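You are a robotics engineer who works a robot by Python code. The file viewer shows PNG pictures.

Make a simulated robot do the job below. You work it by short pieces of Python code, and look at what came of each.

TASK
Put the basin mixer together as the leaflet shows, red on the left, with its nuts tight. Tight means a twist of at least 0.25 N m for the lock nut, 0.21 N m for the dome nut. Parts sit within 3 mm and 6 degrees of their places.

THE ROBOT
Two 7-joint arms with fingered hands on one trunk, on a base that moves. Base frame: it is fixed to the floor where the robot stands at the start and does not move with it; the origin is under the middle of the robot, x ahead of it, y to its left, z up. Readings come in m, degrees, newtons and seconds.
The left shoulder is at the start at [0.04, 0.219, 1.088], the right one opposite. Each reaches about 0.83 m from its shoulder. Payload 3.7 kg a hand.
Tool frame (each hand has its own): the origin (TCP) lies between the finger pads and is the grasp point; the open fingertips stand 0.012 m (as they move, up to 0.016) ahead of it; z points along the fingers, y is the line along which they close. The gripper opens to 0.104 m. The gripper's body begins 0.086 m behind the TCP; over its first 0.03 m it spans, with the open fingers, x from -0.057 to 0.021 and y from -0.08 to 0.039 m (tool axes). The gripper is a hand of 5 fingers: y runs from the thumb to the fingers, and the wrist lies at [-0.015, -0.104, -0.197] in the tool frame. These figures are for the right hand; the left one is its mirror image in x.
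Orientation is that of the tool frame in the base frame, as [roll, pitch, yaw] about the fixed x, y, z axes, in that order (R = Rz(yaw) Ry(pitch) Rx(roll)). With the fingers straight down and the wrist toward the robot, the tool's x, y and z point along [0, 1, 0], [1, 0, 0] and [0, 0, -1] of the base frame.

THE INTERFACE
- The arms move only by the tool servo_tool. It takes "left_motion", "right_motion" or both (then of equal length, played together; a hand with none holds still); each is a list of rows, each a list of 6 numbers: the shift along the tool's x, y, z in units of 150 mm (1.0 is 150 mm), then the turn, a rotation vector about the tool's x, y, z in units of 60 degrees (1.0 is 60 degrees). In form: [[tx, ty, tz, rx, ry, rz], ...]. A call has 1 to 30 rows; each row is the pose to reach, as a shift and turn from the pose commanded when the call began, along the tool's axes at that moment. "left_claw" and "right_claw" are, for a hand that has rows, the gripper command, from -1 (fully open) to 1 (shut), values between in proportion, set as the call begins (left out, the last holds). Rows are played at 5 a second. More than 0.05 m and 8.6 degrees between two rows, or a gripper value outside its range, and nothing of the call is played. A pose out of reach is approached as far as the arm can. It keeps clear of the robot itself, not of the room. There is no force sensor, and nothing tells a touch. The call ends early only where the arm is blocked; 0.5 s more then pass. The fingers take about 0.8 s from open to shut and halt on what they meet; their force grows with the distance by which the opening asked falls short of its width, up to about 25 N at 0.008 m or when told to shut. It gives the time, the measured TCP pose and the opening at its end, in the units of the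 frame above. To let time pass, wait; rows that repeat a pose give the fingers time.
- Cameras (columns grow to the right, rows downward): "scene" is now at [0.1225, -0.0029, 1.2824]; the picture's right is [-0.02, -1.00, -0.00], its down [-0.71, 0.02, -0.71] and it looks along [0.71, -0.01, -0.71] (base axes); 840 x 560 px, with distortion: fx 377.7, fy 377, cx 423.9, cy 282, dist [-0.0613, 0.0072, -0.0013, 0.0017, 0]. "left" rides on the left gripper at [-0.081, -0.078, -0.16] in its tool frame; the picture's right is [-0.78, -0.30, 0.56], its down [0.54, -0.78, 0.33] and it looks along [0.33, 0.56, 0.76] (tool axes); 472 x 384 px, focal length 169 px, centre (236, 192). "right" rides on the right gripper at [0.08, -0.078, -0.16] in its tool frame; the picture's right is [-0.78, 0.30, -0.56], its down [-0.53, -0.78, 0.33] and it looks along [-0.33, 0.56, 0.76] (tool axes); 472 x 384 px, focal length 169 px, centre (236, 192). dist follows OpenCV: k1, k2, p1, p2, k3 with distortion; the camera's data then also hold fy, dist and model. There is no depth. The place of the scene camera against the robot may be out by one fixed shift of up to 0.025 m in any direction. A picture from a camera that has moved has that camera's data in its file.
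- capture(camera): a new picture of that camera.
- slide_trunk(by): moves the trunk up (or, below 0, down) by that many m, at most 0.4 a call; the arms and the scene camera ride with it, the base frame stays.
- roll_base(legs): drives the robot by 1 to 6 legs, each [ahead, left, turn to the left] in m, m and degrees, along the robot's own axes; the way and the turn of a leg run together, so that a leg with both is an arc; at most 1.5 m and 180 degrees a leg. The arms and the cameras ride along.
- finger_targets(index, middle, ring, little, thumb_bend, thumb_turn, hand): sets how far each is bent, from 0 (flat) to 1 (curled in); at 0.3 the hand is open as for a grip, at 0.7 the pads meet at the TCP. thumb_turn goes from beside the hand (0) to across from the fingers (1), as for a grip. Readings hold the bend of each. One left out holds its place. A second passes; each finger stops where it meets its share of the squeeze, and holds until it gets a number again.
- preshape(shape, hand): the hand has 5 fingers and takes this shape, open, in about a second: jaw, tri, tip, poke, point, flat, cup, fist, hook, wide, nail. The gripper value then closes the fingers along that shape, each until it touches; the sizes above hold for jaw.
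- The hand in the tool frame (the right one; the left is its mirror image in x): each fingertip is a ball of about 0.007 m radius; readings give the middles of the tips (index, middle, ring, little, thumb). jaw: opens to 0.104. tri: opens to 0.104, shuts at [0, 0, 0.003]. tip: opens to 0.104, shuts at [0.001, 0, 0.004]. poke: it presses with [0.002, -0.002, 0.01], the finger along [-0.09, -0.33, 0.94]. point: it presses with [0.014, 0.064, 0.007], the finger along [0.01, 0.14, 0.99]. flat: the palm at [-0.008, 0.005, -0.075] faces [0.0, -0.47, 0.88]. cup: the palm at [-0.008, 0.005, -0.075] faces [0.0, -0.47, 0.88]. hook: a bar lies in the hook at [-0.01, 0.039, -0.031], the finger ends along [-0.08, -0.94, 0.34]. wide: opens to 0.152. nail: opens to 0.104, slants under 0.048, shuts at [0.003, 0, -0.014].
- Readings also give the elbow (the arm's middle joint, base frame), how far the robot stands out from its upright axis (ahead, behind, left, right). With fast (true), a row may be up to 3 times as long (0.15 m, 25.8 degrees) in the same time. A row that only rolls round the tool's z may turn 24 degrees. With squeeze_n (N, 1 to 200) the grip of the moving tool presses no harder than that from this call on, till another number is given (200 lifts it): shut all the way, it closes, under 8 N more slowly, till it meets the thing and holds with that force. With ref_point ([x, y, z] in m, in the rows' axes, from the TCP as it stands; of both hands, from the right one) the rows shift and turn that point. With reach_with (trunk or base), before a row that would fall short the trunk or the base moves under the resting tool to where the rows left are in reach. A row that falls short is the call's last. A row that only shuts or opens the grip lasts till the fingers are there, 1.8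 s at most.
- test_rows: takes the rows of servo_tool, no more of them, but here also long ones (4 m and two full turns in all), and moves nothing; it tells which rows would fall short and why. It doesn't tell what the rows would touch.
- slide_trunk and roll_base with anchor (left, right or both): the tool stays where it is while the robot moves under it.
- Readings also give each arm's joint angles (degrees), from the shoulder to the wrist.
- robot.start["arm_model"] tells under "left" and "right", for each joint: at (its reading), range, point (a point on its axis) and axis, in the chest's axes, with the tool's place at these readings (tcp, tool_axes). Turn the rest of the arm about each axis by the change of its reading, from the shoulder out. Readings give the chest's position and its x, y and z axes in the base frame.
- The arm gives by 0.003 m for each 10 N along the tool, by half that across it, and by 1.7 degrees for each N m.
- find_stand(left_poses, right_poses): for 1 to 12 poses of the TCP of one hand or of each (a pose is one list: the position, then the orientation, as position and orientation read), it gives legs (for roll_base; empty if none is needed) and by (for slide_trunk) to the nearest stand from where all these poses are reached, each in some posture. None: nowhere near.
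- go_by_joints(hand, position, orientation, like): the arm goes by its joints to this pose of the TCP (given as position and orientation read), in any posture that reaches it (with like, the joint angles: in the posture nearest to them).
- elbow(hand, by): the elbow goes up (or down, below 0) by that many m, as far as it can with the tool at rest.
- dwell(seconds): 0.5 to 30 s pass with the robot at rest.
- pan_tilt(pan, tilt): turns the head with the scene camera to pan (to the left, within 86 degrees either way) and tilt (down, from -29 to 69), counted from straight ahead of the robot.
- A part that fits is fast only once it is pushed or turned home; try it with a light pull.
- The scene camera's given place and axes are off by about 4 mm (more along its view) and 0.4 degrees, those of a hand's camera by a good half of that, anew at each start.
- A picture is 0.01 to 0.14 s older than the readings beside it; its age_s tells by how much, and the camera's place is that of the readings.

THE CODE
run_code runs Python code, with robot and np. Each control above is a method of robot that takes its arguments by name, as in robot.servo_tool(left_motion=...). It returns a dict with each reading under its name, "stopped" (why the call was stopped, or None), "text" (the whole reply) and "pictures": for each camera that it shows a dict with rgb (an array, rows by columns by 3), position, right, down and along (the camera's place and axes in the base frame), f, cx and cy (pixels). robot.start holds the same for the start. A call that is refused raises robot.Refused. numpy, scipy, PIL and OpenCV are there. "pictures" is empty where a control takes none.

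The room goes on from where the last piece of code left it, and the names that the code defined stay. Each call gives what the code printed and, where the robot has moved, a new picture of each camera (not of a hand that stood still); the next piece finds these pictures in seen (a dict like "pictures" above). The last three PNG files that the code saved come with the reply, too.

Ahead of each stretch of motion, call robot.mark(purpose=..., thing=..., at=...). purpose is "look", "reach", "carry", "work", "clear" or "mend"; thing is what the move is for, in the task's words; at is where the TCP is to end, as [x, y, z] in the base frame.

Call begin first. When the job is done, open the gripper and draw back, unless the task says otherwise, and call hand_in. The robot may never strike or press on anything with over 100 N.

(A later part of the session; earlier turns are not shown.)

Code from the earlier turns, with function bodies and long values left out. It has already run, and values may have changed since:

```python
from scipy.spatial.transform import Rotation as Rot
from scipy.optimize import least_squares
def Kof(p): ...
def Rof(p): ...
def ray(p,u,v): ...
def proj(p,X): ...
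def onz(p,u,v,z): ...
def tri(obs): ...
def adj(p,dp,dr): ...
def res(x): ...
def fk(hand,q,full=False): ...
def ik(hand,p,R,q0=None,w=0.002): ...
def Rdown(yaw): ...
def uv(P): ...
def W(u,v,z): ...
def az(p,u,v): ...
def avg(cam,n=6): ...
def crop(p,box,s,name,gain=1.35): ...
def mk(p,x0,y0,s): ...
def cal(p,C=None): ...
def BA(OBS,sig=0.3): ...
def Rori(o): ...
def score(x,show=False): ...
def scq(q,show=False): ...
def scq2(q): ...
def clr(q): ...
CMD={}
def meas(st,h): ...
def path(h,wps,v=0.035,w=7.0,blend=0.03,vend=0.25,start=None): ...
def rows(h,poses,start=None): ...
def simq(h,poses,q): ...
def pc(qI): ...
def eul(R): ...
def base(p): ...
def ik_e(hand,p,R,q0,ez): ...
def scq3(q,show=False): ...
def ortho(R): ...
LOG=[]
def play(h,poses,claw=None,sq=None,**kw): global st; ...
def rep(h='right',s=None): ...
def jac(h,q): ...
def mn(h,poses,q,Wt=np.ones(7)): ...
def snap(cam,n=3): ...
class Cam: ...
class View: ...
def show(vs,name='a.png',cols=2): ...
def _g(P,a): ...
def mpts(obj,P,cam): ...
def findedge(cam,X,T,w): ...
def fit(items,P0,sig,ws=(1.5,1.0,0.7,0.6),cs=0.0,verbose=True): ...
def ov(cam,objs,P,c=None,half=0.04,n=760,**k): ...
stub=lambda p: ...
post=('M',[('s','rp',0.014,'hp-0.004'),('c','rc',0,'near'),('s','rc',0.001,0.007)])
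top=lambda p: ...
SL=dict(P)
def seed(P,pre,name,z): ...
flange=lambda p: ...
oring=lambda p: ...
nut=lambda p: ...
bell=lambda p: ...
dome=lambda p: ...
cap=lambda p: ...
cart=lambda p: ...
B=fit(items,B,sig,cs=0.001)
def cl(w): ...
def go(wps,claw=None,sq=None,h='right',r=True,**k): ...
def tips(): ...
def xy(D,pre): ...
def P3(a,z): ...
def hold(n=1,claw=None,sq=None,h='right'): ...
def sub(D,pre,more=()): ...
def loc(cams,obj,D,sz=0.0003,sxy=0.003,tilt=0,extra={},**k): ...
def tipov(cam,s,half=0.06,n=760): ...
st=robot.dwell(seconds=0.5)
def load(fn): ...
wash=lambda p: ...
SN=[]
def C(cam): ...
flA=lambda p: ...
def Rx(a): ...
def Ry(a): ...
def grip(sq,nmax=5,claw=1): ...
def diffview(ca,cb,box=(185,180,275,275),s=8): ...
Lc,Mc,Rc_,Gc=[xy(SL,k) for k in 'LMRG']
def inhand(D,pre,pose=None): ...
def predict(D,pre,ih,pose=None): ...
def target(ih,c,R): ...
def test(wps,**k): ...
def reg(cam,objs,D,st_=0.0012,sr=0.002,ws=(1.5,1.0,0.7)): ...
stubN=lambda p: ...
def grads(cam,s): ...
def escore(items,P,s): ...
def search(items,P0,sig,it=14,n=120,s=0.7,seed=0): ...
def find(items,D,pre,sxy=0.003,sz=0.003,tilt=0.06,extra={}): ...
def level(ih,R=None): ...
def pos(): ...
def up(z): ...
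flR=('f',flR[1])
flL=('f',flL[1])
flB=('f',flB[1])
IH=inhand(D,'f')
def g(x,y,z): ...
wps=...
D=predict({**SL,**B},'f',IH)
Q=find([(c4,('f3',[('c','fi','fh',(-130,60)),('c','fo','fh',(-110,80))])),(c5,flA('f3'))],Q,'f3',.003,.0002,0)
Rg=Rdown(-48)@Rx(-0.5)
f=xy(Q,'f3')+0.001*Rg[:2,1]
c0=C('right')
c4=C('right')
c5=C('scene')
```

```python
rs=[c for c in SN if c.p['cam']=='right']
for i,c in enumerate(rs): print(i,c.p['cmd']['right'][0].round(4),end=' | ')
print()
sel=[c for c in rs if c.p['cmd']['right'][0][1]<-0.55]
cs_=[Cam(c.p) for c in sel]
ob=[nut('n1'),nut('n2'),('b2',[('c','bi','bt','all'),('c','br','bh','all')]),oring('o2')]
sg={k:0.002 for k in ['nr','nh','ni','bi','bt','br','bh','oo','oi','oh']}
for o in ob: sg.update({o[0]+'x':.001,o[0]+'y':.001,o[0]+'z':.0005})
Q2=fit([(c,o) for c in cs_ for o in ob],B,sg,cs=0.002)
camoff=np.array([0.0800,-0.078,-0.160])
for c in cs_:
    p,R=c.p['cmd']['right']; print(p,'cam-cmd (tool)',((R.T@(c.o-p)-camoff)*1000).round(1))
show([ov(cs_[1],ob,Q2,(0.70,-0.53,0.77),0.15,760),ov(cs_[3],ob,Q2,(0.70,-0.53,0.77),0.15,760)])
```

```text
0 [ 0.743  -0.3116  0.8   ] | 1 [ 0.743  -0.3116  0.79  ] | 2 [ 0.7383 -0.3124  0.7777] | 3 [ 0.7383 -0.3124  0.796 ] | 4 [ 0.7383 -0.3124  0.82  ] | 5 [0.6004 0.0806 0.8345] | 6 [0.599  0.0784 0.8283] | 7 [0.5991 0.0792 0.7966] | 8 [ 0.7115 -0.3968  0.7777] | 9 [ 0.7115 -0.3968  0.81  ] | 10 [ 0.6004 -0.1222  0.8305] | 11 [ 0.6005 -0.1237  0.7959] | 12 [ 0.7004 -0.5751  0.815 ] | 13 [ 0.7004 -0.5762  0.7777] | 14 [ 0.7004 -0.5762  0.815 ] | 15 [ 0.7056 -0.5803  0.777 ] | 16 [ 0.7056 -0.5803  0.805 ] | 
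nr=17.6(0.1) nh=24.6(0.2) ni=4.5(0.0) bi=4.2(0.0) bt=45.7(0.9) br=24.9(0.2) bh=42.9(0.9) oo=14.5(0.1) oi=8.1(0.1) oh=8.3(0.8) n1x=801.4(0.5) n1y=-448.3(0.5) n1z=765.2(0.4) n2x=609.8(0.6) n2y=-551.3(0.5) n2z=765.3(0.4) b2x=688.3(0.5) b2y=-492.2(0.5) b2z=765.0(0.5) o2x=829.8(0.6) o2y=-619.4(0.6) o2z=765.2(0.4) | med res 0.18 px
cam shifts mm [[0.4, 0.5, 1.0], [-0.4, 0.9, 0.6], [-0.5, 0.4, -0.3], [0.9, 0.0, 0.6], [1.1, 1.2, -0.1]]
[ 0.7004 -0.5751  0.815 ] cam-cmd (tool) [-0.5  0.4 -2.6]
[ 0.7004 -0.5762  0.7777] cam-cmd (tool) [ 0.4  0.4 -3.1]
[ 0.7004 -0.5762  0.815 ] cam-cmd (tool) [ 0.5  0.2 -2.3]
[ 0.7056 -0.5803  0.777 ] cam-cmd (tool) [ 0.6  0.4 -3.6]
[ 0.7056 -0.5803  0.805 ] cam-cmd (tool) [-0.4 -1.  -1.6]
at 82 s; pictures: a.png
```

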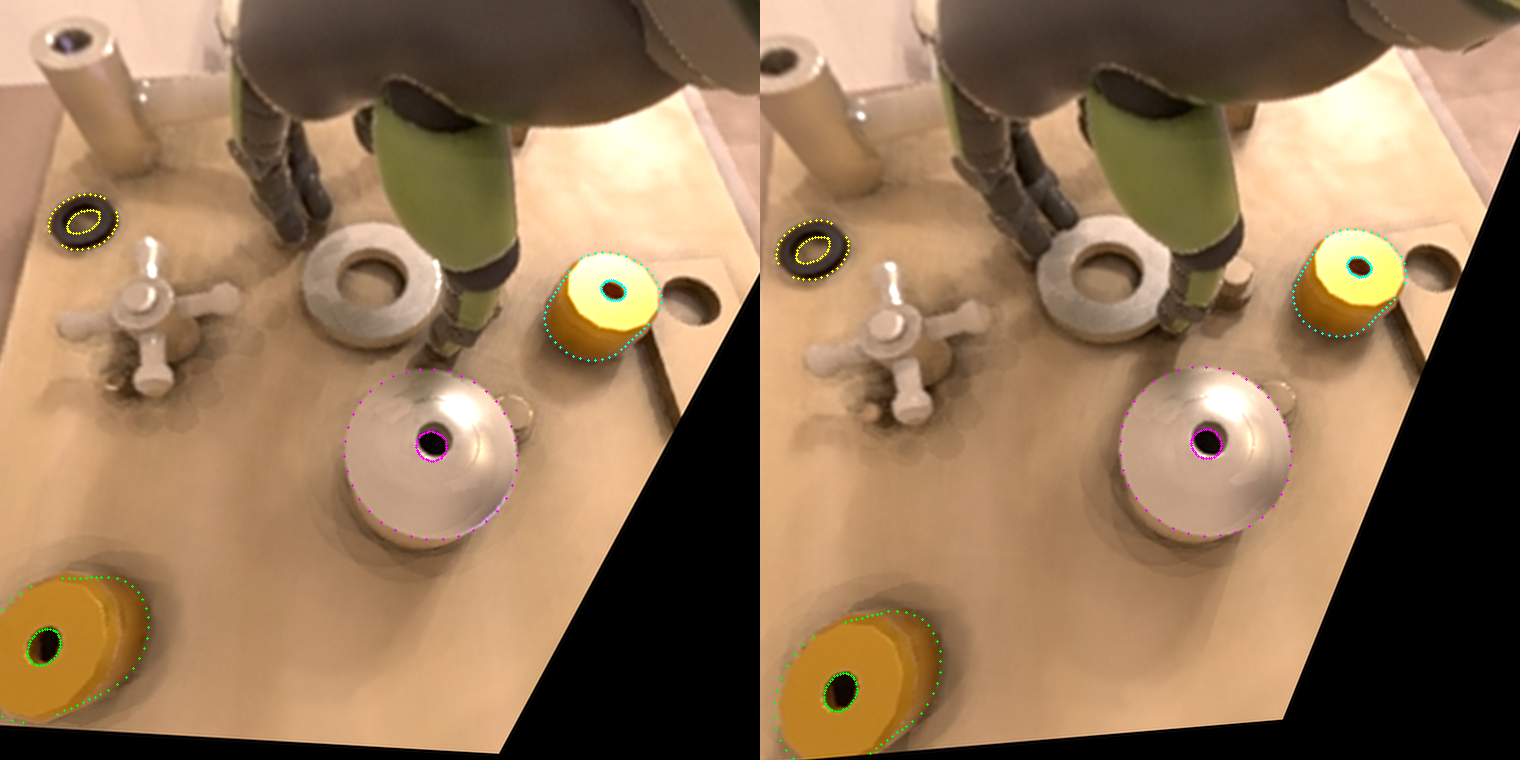

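```python
ca=Cam(SN[0].p); cb=Cam(SN[1].p)
Q=dict(B); Q.update(fx=.739,fy=-.312,fz=.780,fa=-.1,fb=0)
Q=find([(ca,flR),(cb,flB)],Q,'f',.003,.003,.1)
p,R=ca.p['cmd']['right']; print(inhand(Q,'f',(p+[0,0,0.0005],R)))
a=np.array([Q['fa'],Q['fb'],1]);a/=np.linalg.norm(a)
for t in [[.0094,.026,.0041],[-.0088,.0257,.003],[-.0002,-.0299,.0026]]:
    d=p+[0,0,.0005]+R@t-[Q['fx'],Q['fy'],Q['fz']]; print('h',d@a,'r',np.linalg.norm(d-a*(d@a)))
Q3=dict(B); Q3['f3x']+=0.002;Q3['f3y']-=0.003
c4=C('right'); c5=C('scene')
Q3=find([(c4,('f3',[('c','fi','fh',(-130,60)),('c','fo','fh',(-110,80))])),(c5,flA('f3'))],Q3,'f3',.004,.0002,0)
show([ov(ca,[flR],Q,half=.05),ov(cb,[flB],Q,half=.05),ov(c4,[flA('f3')],Q3,half=.05),ov(c5,[flA('f3')],Q3,half=.05)])
```

```text
fx=737.6(0.3) fy=-312.1(0.3) fz=783.2(0.5) fa=-81.2(15.7) fb=46.1(17.9) | med res 0.23 px
(array([ 0.0005, -0.0054,  0.0173]), array([ 0.0593, -0.0716, -0.9957]))
h 0.011423602181434279 r 0.03330189892005678
h 0.011461342501856504 r 0.03354448697692556
h 0.016351593244161924 r 0.023449646129430263
f3x=702.5(0.2) f3y=-575.1(0.2) f3z=765.5(0.2) | med res 0.21 px
at 82 s; pictures: a.png
```

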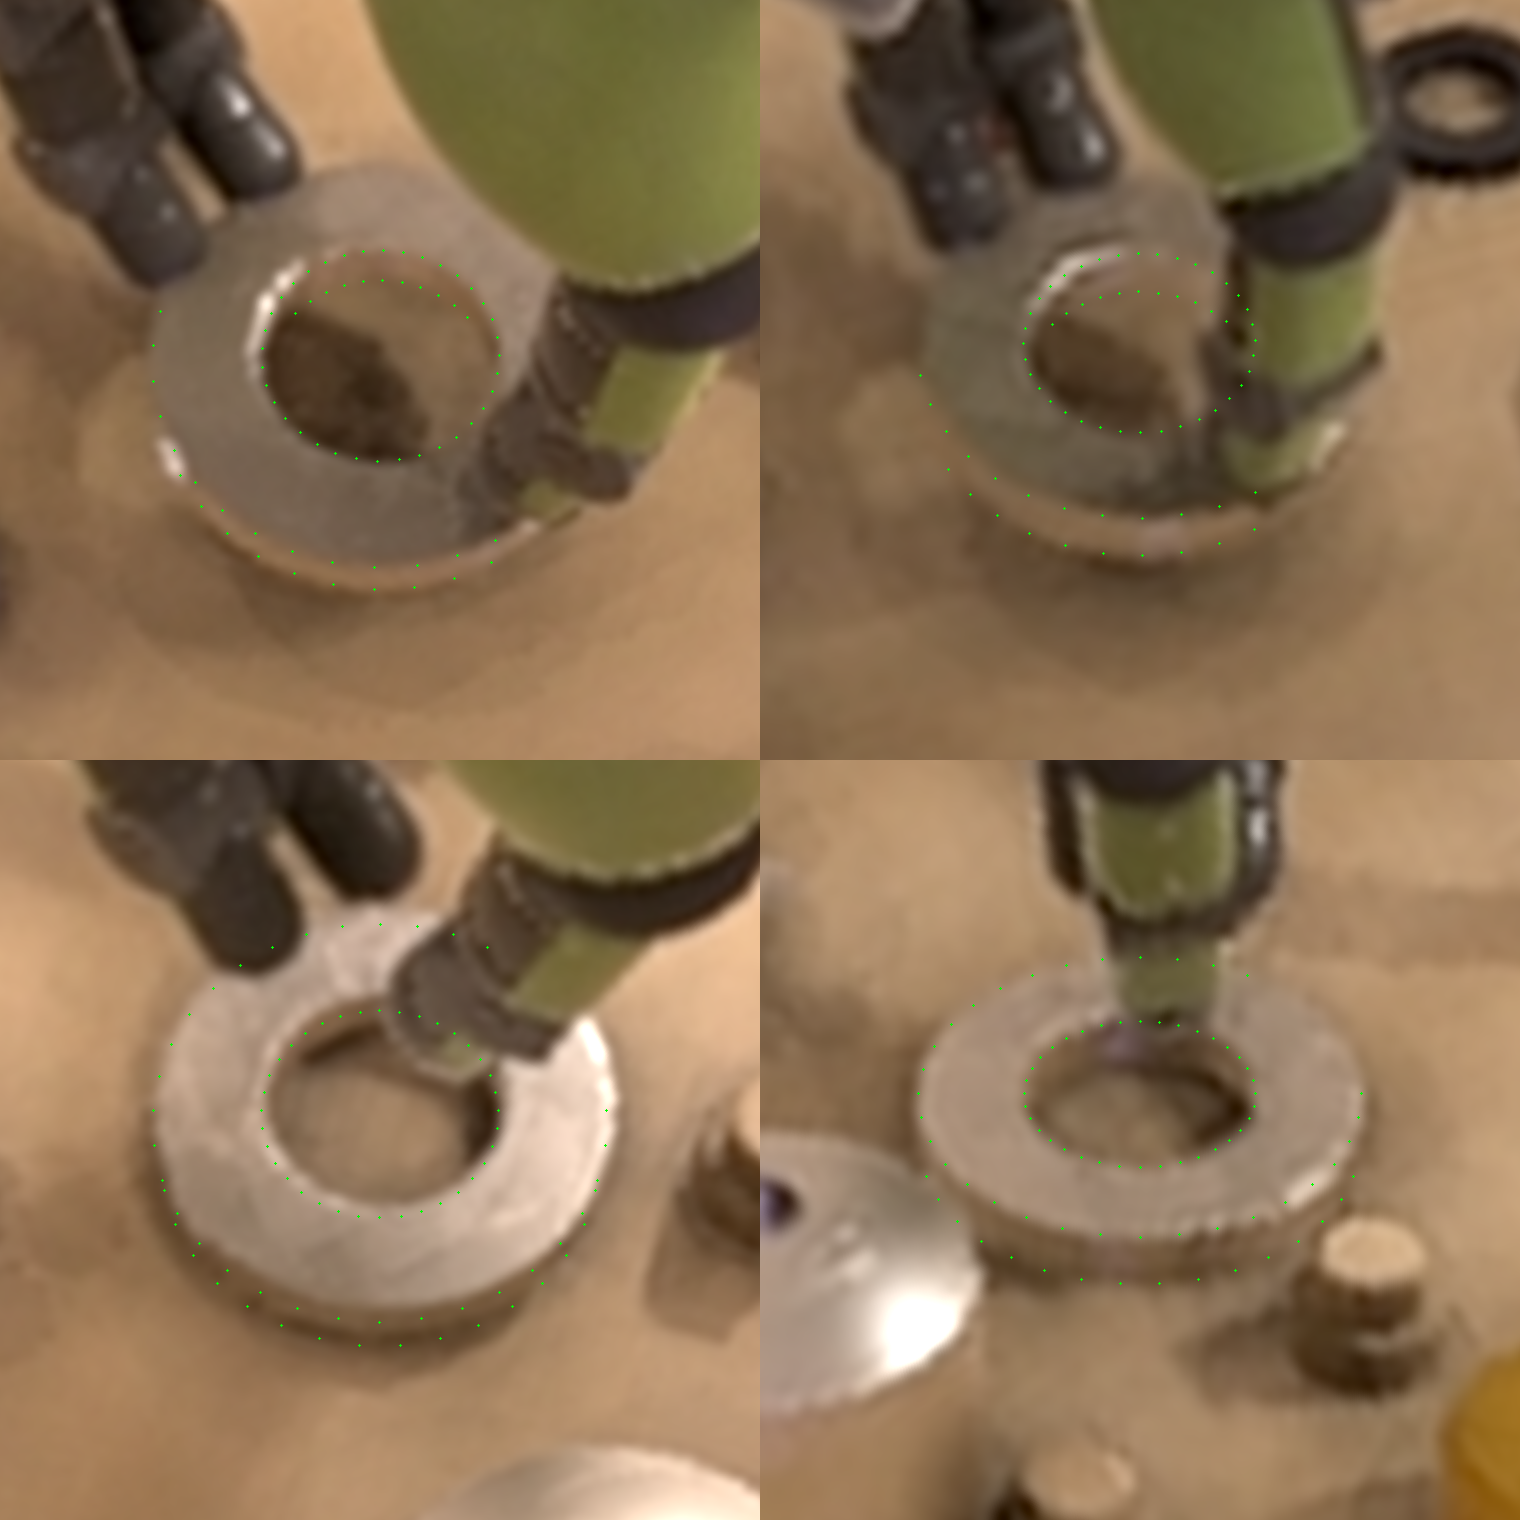

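```python
def resync(sel=None,apply=True):
    E=[l for l in (sel or LOG) if l[0]=='right' and l[1][0][2]>0.799]
    p0=CMD['right'][0]
    def res(x):
        Rr_=Rot.from_rotvec(x[3:]).as_matrix()
        return np.concatenate([np.r_[(Rr_@(c[0]-p0)+p0+x[:3]-m[0])/0.0007,Rot.from_matrix(Rr_@c[1]@m[1].T).as_rotvec()/0.0025] for h,c,m,*_ in E])
    f=least_squares(res,np.zeros(6),loss='soft_l1',x_scale=.001); x=f.x
    print('n',len(E),'shift mm',(x[:3]*1000).round(2),'rot deg',np.degrees(x[3:]).round(3),'res sd',(f.fun.reshape(-1,6).std(0)*[.7,.7,.7,.143,.143,.143]).round(2))
    if apply:
        Rr_=Rot.from_rotvec(x[3:]).as_matrix(); T=lambda c:(Rr_@(c[0]-p0)+p0+x[:3],Rr_@c[1])
        for i,l in enumerate(LOG):
            if l[0]=='right': LOG[i]=(l[0],T(l[1]))+tuple(l[2:])
        CMD['right']=T(CMD['right'])
resync()
reg(c4,[nut('n2'),('b2',[('c','br','bh','all')]),oring('o2')],Q2,sr=1e-4)
Q3=find([(c4,('f3',[('c','fi','fh',(-130,60)),('c','fo','fh',(-110,80))]))],Q3,'f3',.002,.0001,0)
```

```text
n 11 shift mm [-0.51  0.93  1.56] rot deg [-0.144  0.035 -0.032] res sd [0.41 0.53 0.59 0.18 0.1  0.13]
reg right [ 1.   1.1 -0.1  0.   0.  -0. ] med 0.12 n 178/184
f3x=702.8(0.1) f3y=-575.6(0.1) f3z=765.5(0.1) | med res 0.10 px
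at 82 s; pictures: none, as the robot has not moved
```

```python
Rg=Rdown(-48)
f=xy(Q3,'f3')+0.0015*Rg[:2,1]
robot.mark(purpose="mend",thing="flange",at=base(P3(f,0.783)))
go([(P3(f,0.80),Rg,0.003),(P3(f,0.79),None,0.006),(P3(f,0.7830),None,0.004)],claw=cl(0.047)); print(tips()[[0,1,4]])
ca=C('right')
grip(6)
robot.mark(purpose="carry",thing="flange",at=base(P3(Mc,0.796)))
c0=C('right')
go([(P3(f,0.797),None,0.005)]); print(tips()[[0,1,4]])
c4=C('right')
show(diffview(ca,c0)+diffview(c4,c4)[:1])
```

```text
right t 83.8 at [ 0.7047 -0.5764  0.785 ] err mm [0.9 0.3 2. ] rot [0.43 0.12 0.  ] w 0.0468 elb [ 0.373 -0.643  1.04 ] q [70, 68, -83, 99, -137, 75, -92]
[[ 0.0081  0.0308  0.0041]
 [-0.0095  0.0312  0.0038]
 [ 0.0004 -0.0316  0.0031]]
right t 85.0 at [ 0.7047 -0.5765  0.7855] err mm [0.9 0.2 2.5] rot [ 0.21 -0.08 -0.1 ] w 0.0391 elb [ 0.367 -0.644  1.04 ] q [70, 68, -83, 100, -137, 75, -92]
 w 0.0387
[[ 0.0077  0.0228  0.005 ]
 [-0.0093  0.0262  0.004 ]
 [ 0.     -0.0295  0.0037]]
right t 86.9 at [ 0.7041 -0.577   0.7972] err mm [ 0.4 -0.2  0.2] rot [ 0.08  0.21 -0.  ] w 0.0222 elb [ 0.368 -0.643  1.042] q [71, 69, -82, 100, -136, 77, -93]
[[ 0.0095  0.0157  0.0044]
 [-0.0093  0.0153  0.0039]
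 [ 0.0007 -0.0193  0.0032]]
at 88 s; pictures: scene, right, a.png
```

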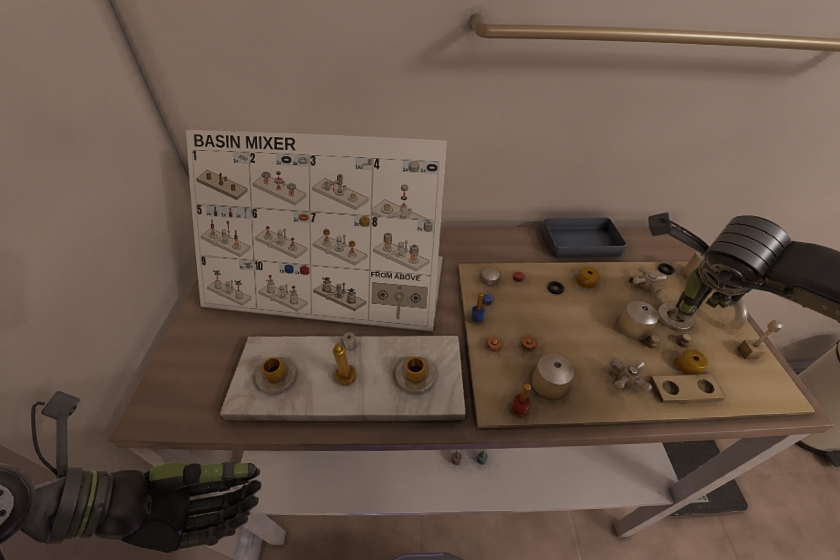

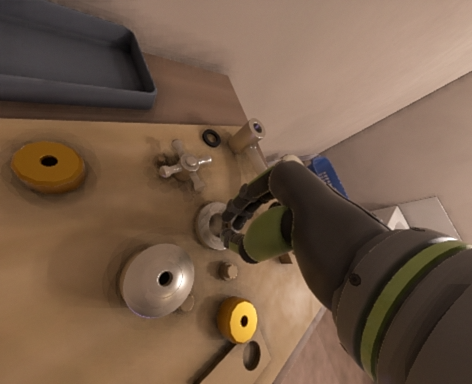

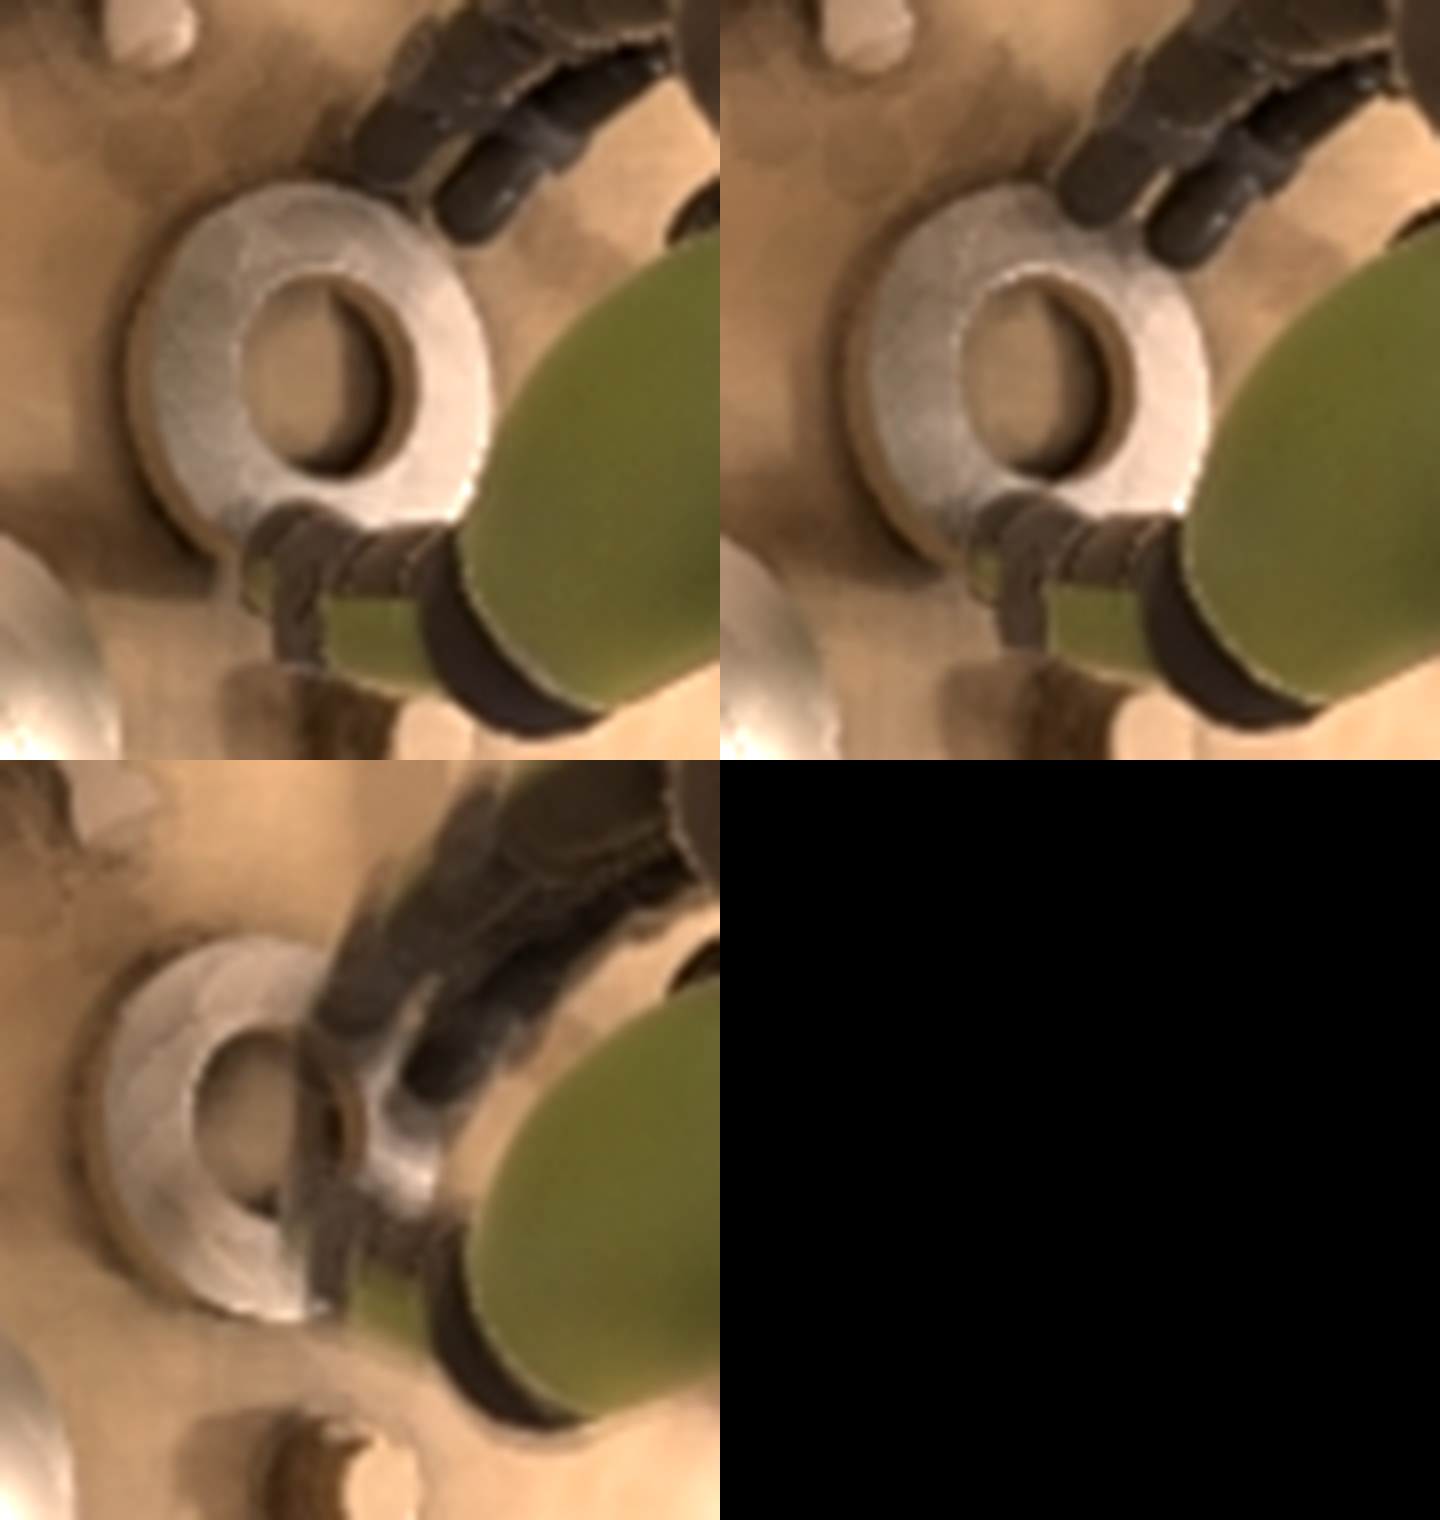

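```python
c4=C('right'); reg(c4,[nut('n2'),('b2',[('c','br','bh','all')]),oring('o2')],Q2,sr=1e-4)
Q3=find([(c4,('f3',[('c','fi','fh',(-130,20)),('c','fo','fh',(-120,60)),('c','fo',0,(-60,60))]))],Q3,'f3',.002,.0001,0)
f=xy(Q3,'f3')+0.0005*Rg[:2,1]
robot.mark(purpose="mend",thing="flange",at=base(P3(f,0.784)))
play('right',[CMD['right']]+path('right',[(P3(f,0.79),None,0.005),(P3(f,0.7843),None,0.003)]),claw=cl(0.047),sq=12); rep(); print(tips()[[0,1,4]])
grip(12); rep()
c0=C('right')
Q4=find([(c0,('f3',[('c','fi','fh',(-130,180)),('c','fo','fh',(-110,30)),('c','fo',0,(-60,30))]))],Q3,'f3',.002,.0001,0)
p,R=meas(st,'right')
for t in tips()[[0,1,4]]:
    d=p+R@t-[Q4['f3x'],Q4['f3y'],Q4['f3z']]; print('h',d[2],'r',np.linalg.norm(d[:2]))
show([ov(c0,[flA('f3')],Q4,half=.05),ov(C('scene'),[flA('f3')],Q4,half=.05)])
```

```text
reg right [ 1.7  0.8  0.6 -0.  -0.  -0. ] med 0.15 n 174/184
f3x=706.6(0.1) f3y=-575.8(0.1) f3z=765.5(0.1) | med res 0.12 px
right t 90.3 at [ 0.7088 -0.576   0.7848] err mm [1.8 0.2 0.5] rot [0.15 0.13 0.  ] w 0.0468 elb [ 0.372 -0.641  1.038] q [70, 68, -83, 99, -137, 75, -92]
[[ 0.008   0.0309  0.004 ]
 [-0.0073  0.0301  0.0037]
 [-0.0001 -0.0323  0.0031]]
right t 91.4 at [ 0.7086 -0.5784  0.7865] err mm [ 1.7 -2.3  2.2] rot [-0.16 -0.27 -0.1 ] w 0.0365 elb [ 0.371 -0.643  1.036] q [70, 68, -83, 99, -137, 75, -92]
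 w 0.0356
[[ 0.009   0.0226  0.0034]
 [-0.009   0.0256  0.0031]
 [-0.0002 -0.0295  0.0028]]
right t 91.9 at [ 0.7088 -0.5773  0.7873] err mm [ 1.9 -1.2  3. ] rot [-0.15 -0.13 -0.1 ] w 0.0356 elb [ 0.371 -0.643  1.036] q [70, 68, -83, 99, -137, 76, -92]
f3x=705.8(0.1) f3y=-575.5(0.1) f3z=765.5(0.1) | med res 0.20 px
h 0.018436010335263764 r 0.02785900450693225
h 0.018746480461806714 r 0.030048067217008978
h 0.018854143741125262 r 0.0261355074633449
at 92 s; pictures: scene, right, a.png
```

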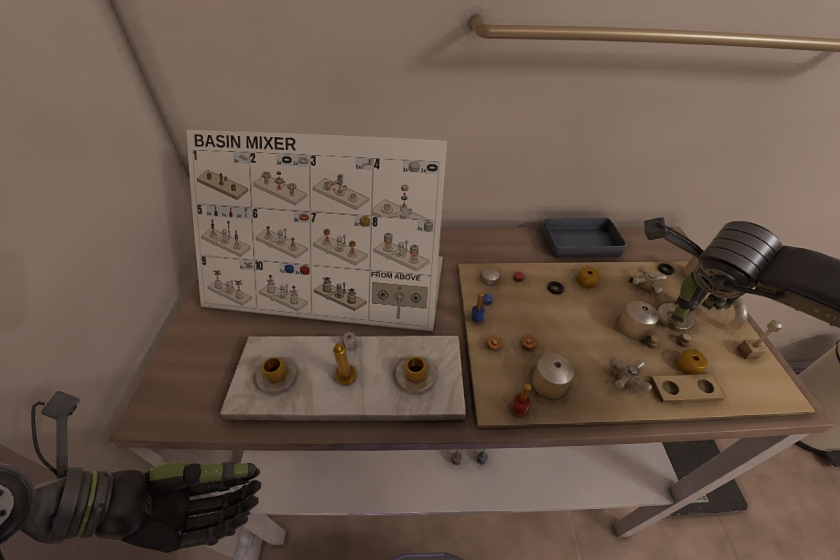

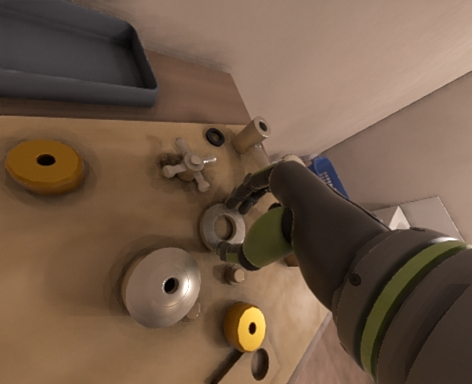

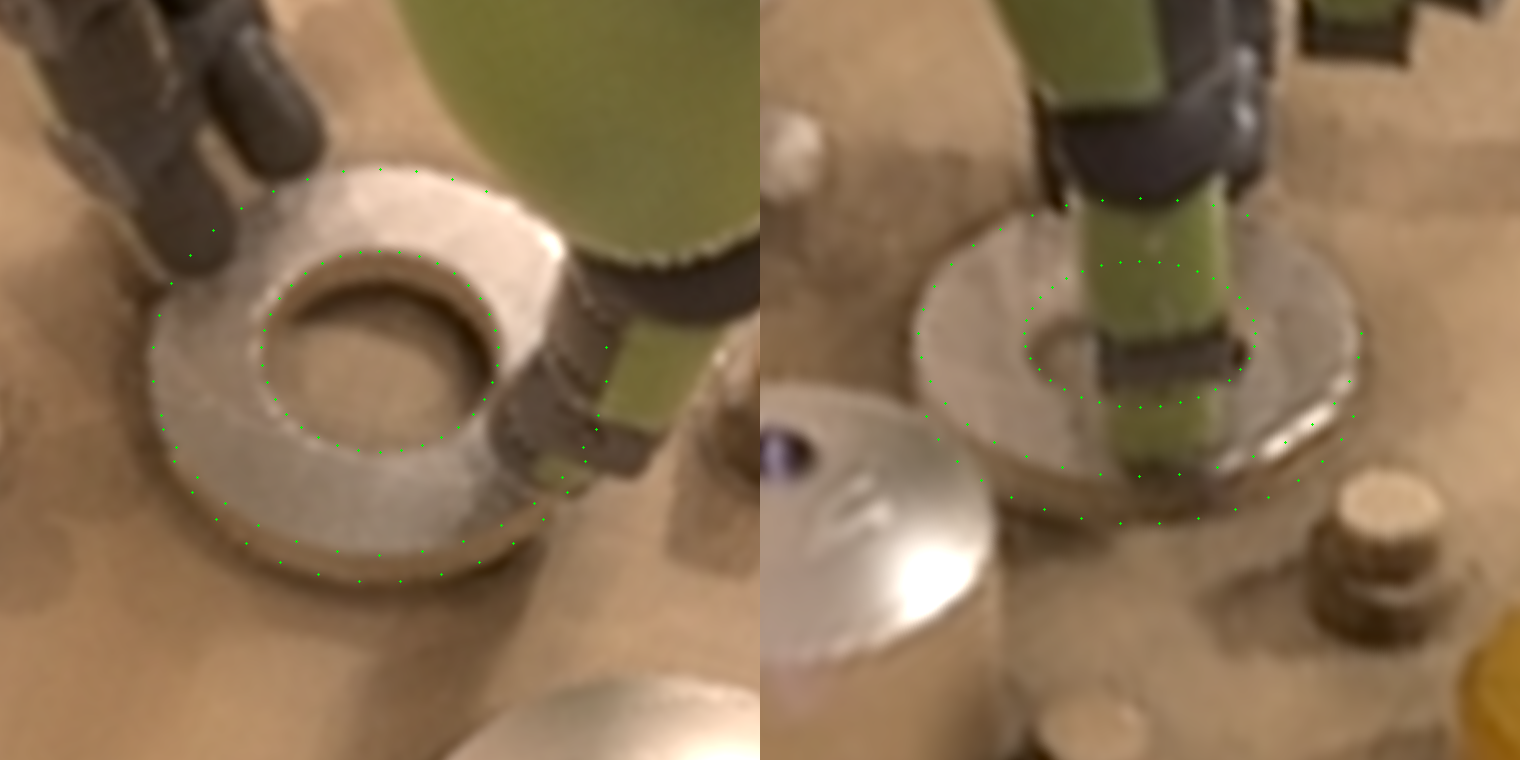

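```python
Rg=Rdown(-48)@Rx(-2.7)
f=xy(Q3,'f3')+0.005*Rg[:2,1]
robot.mark(purpose="mend",thing="flange",at=base(P3(f,0.78)))
play('right',[(up(0.787),CMD['right'][1])]*2+path('right',[(P3(f,0.788),Rg,0.003),(P3(f,0.7770),None,0.004)]),claw=cl(0.068),sq=12); rep(); print(tips()[[0,1,4]])
grip(7); rep()
c0=C('right')
robot.mark(purpose="carry",thing="flange",at=base(P3(Mc,0.796)))
go([(P3(f,0.781),None,0.003),(P3(f,0.789),None,0.0013),(P3(f,0.797),None,0.004)]); print(tips()[[0,1,4]])
c4=C('right')
show(diffview(c0,c4))
```

```text
right t 94.0 at [ 0.7085 -0.5789  0.7806] err mm [-1.5  0.6  3.6] rot [ 0.49 -0.1  -0.2 ] w 0.0698 elb [ 0.372 -0.641  1.033] q [69, 68, -83, 99, -140, 75, -90]
[[ 0.0099  0.0423  0.0041]
 [-0.0088  0.0412  0.0046]
 [-0.0009 -0.0433  0.003 ]]
right t 95.9 at [ 0.7086 -0.5785  0.7805] err mm [-1.4  1.   3.5] rot [ 0.56 -0.03 -0.1 ] w 0.0494 elb [ 0.372 -0.641  1.033] q [69, 68, -83, 99, -140, 75, -90]
 w 0.0484
[[ 0.0089  0.0242  0.0042]
 [-0.0096  0.0226  0.004 ]
 [-0.0007 -0.0423  0.0028]]
right t 96.4 at [ 0.7085 -0.5787  0.7806] err mm [-1.4  0.8  3.6] rot [ 0.49 -0.1  -0.1 ] w 0.0484 elb [ 0.372 -0.641  1.033] q [69, 68, -83, 99, -140, 75, -90]
right t 99.1 at [ 0.7102 -0.579   0.7961] err mm [ 0.3  0.5 -0.9] rot [ 0.35 -0.09 -0.1 ] w 0.0405 elb [ 0.369 -0.64   1.042] q [70, 68, -82, 101, -139, 77, -91]
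[[ 0.0086  0.0211  0.004 ]
 [-0.0093  0.0225  0.0056]
 [-0.001  -0.0401  0.0029]]
at 99 s; pictures: scene, right, a.png
```

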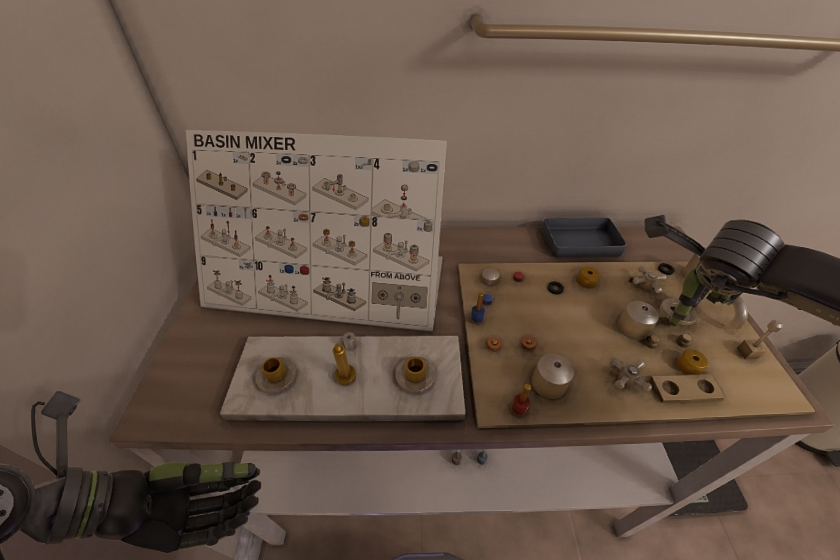

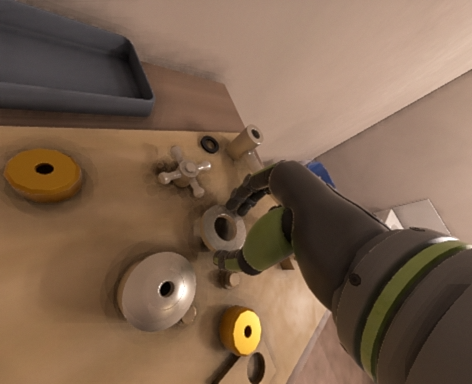

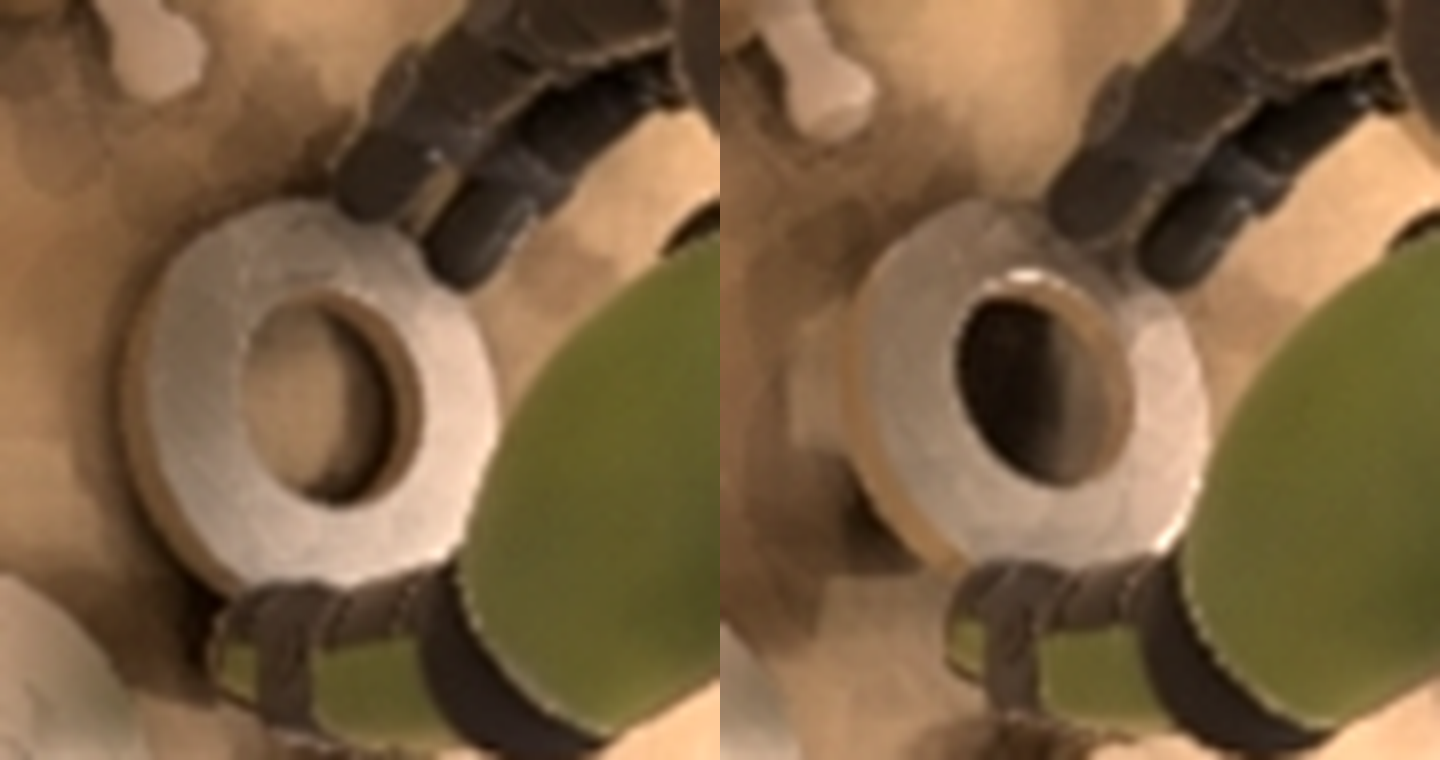

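```python
IH=(np.array([0.0005,-0.0068,0.0165]),IH[1])
Rp=level(IH,Rdown(40))
go([(P3(f,0.83),None,0.012),((0.695,-0.55,0.885),None,0.02)])
if st['right_grip_width']>0.037:
    go([(*target(IH,P3(Mc+[0.003,-0.03],0.875),Rp),0.03),(*target(IH,P3(Mc,0.872),Rp),0.02),(*target(IH,P3(Mc,0.85),Rp),0.012),(*target(IH,P3(Mc,0.80),Rp),0.015)])
c1=C('right'); c3=C('left')
D=predict(D,'f',IH)
show([ov(c1,[flR,post],D,half=0.05),ov(c3,[flL,post],D,half=0.05)])
```

```text
right t 100.9 at [ 0.6951 -0.5502  0.8861] err mm [ 0.1 -0.2  1.1] rot [ 0.21 -0.08  0.  ] w 0.0418 elb [ 0.37  -0.643  1.064] q [80, 70, -79, 109, -132, 90, -94]
right t 107.3 at [ 0.6011 -0.0188  0.8175] err mm [-1.7 -0.3  0.2] rot [-0.05  0.02  0.25] w 0.0399 elb [ 0.544 -0.411  1.002] q [74, 14, -92, 113, -147, 69, -112]
at 107 s; pictures: scene, right, a.png
```

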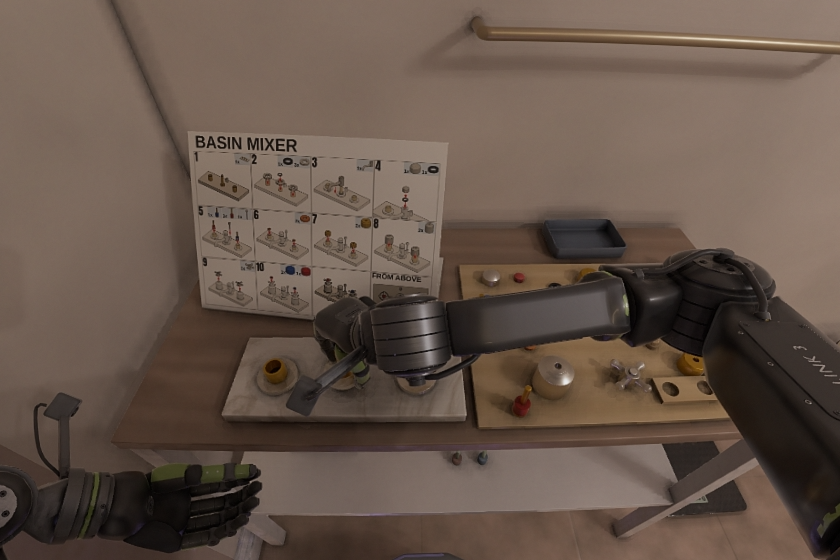

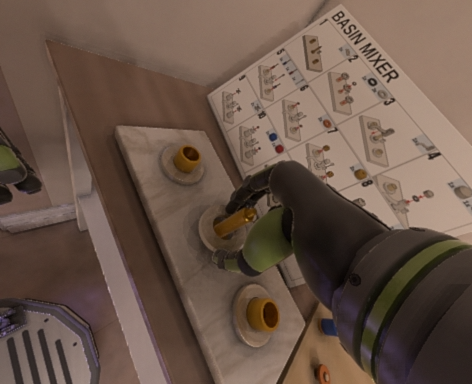

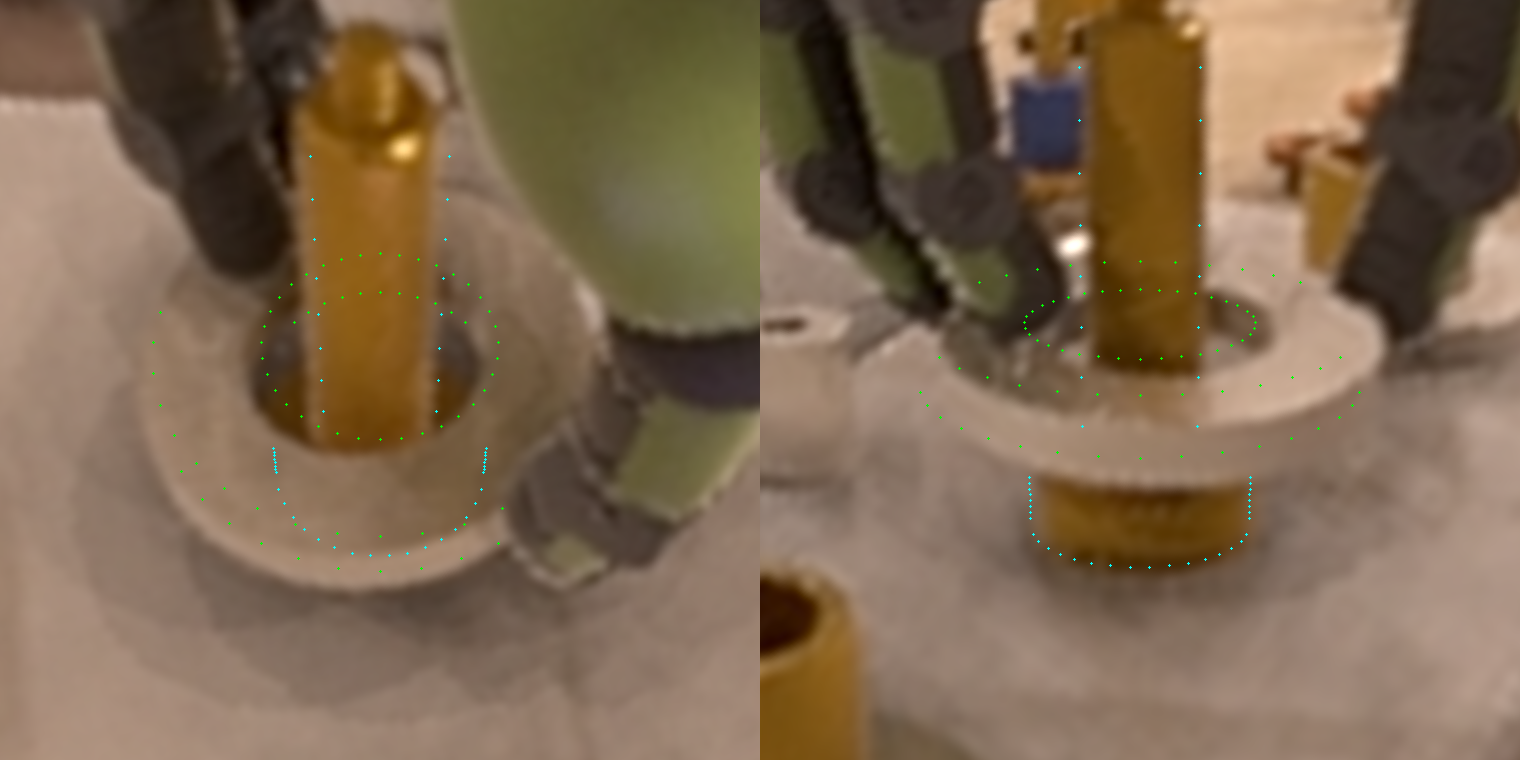

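```python
stubT=lambda p:(p,[('s','ro',0.012,0.026),('c','ri','hs','all')])
reg(c3,[('M',[('s','rp',0.035,0.06),('c','rc',0,'near'),('s','rc',.001,.005)]),stubT('L')],SL,sr=1e-4,ws=(2,1.5,1,.7))
reg(c1,[('M',[('s','rp',0.025,0.06)]),('M',[('s','rp',0.025,0.06)]),stubT('L'),stubT('R')],SL,sr=1e-3,ws=(2,1.5,1,.7))
flRm=('f',[('c','fi','fh',(-130,130)),('c','fo','fh',(-100,30)),('c','fo',0,(-60,30))])
flLm=('f',[('c','fi','fh',(-130,130)),('c','fo','fh',(-70,90)),('c','fo',0,(-80,80))])
D=find([(c1,flRm),(c3,flLm)],D,'f',.003,.003,.04)
show([ov(c1,[flRm,post],D,half=0.05),ov(c3,[flLm,post],D,half=0.05)])
print(inhand(D,'f'), xy(D,'f')-Mc)
```

```text
reg left [ 0.4  0.8  1.4  0.  -0.  -0. ] med 0.19 n 100/100
reg right [ 0.8 -1.9 -0.9 -0.2  0.   1.2] med 0.20 n 133/136
fx=597.3(0.2) fy=-21.4(0.2) fz=800.5(0.2) fa=-41.5(9.6) fb=90.7(11.5) | med res 0.16 px
(array([ 0.0012, -0.0085,  0.0157]), array([ 0.1082,  0.1705, -0.9794])) [-0.0018 -0.0006]
at 107 s; pictures: a.png
```

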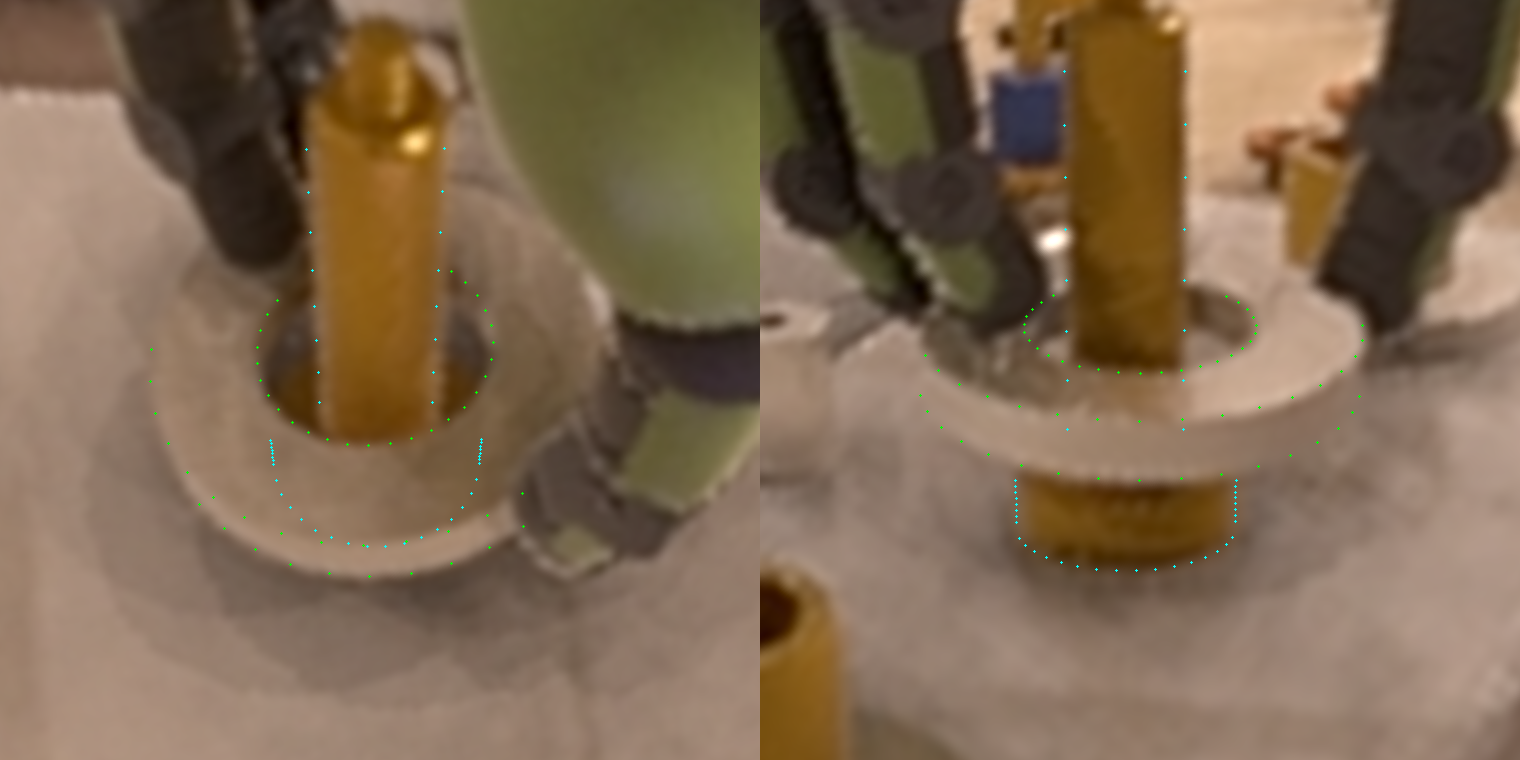

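```python
IH=inhand(D,'f'); Rp=level(IH)
go([(*target(IH,P3(Mc,0.792),Rp),0.004)],w=3)
c1=C('right'); c3=C('left'); D=predict(D,'f',IH)
reg(c3,[('M',[('s','rp',0.03,0.06),('c','rc',0,'near')]),stubT('L')],SL,sr=1e-4,ws=(2,1.5,1,.7))
reg(c1,[('M',[('s','rp',0.025,0.06)]),('M',[('s','rp',0.025,0.06)]),stubT('L'),stubT('R')],SL,sr=1e-3,ws=(2,1.5,1,.7))
D=find([(c1,flRm),(c3,flLm)],D,'f',.002,.002,.03)
show([ov(c1,[flRm,post],D,half=0.05),ov(c3,[flLm,post],D,half=0.05)])
print(inhand(D,'f'), xy(D,'f')-Mc)
```

```text
right t 108.4 at [ 0.6041 -0.0201  0.8087] err mm [-1.2 -0.6 -0. ] rot [ 0.06 -0.24  0.23] w 0.0399 elb [ 0.533 -0.432  0.987] q [71, 17, -92, 113, -149, 62, -112]
reg left [ 0.8  0.2  1.1  0.  -0.   0. ] med 0.11 n 83/84
reg right [ 1.5 -1.1 -0.3 -0.2 -0.1  1. ] med 0.11 n 135/136
fx=599.7(0.2) fy=-19.7(0.2) fz=792.1(0.2) fa=-13.5(8.7) fb=7.4(9.4) | med res 0.18 px
(array([ 0.0017, -0.0072,  0.0159]), array([ 0.1225,  0.1648, -0.9787])) [0.0006 0.0011]
at 108 s; pictures: scene, right, a.png
```

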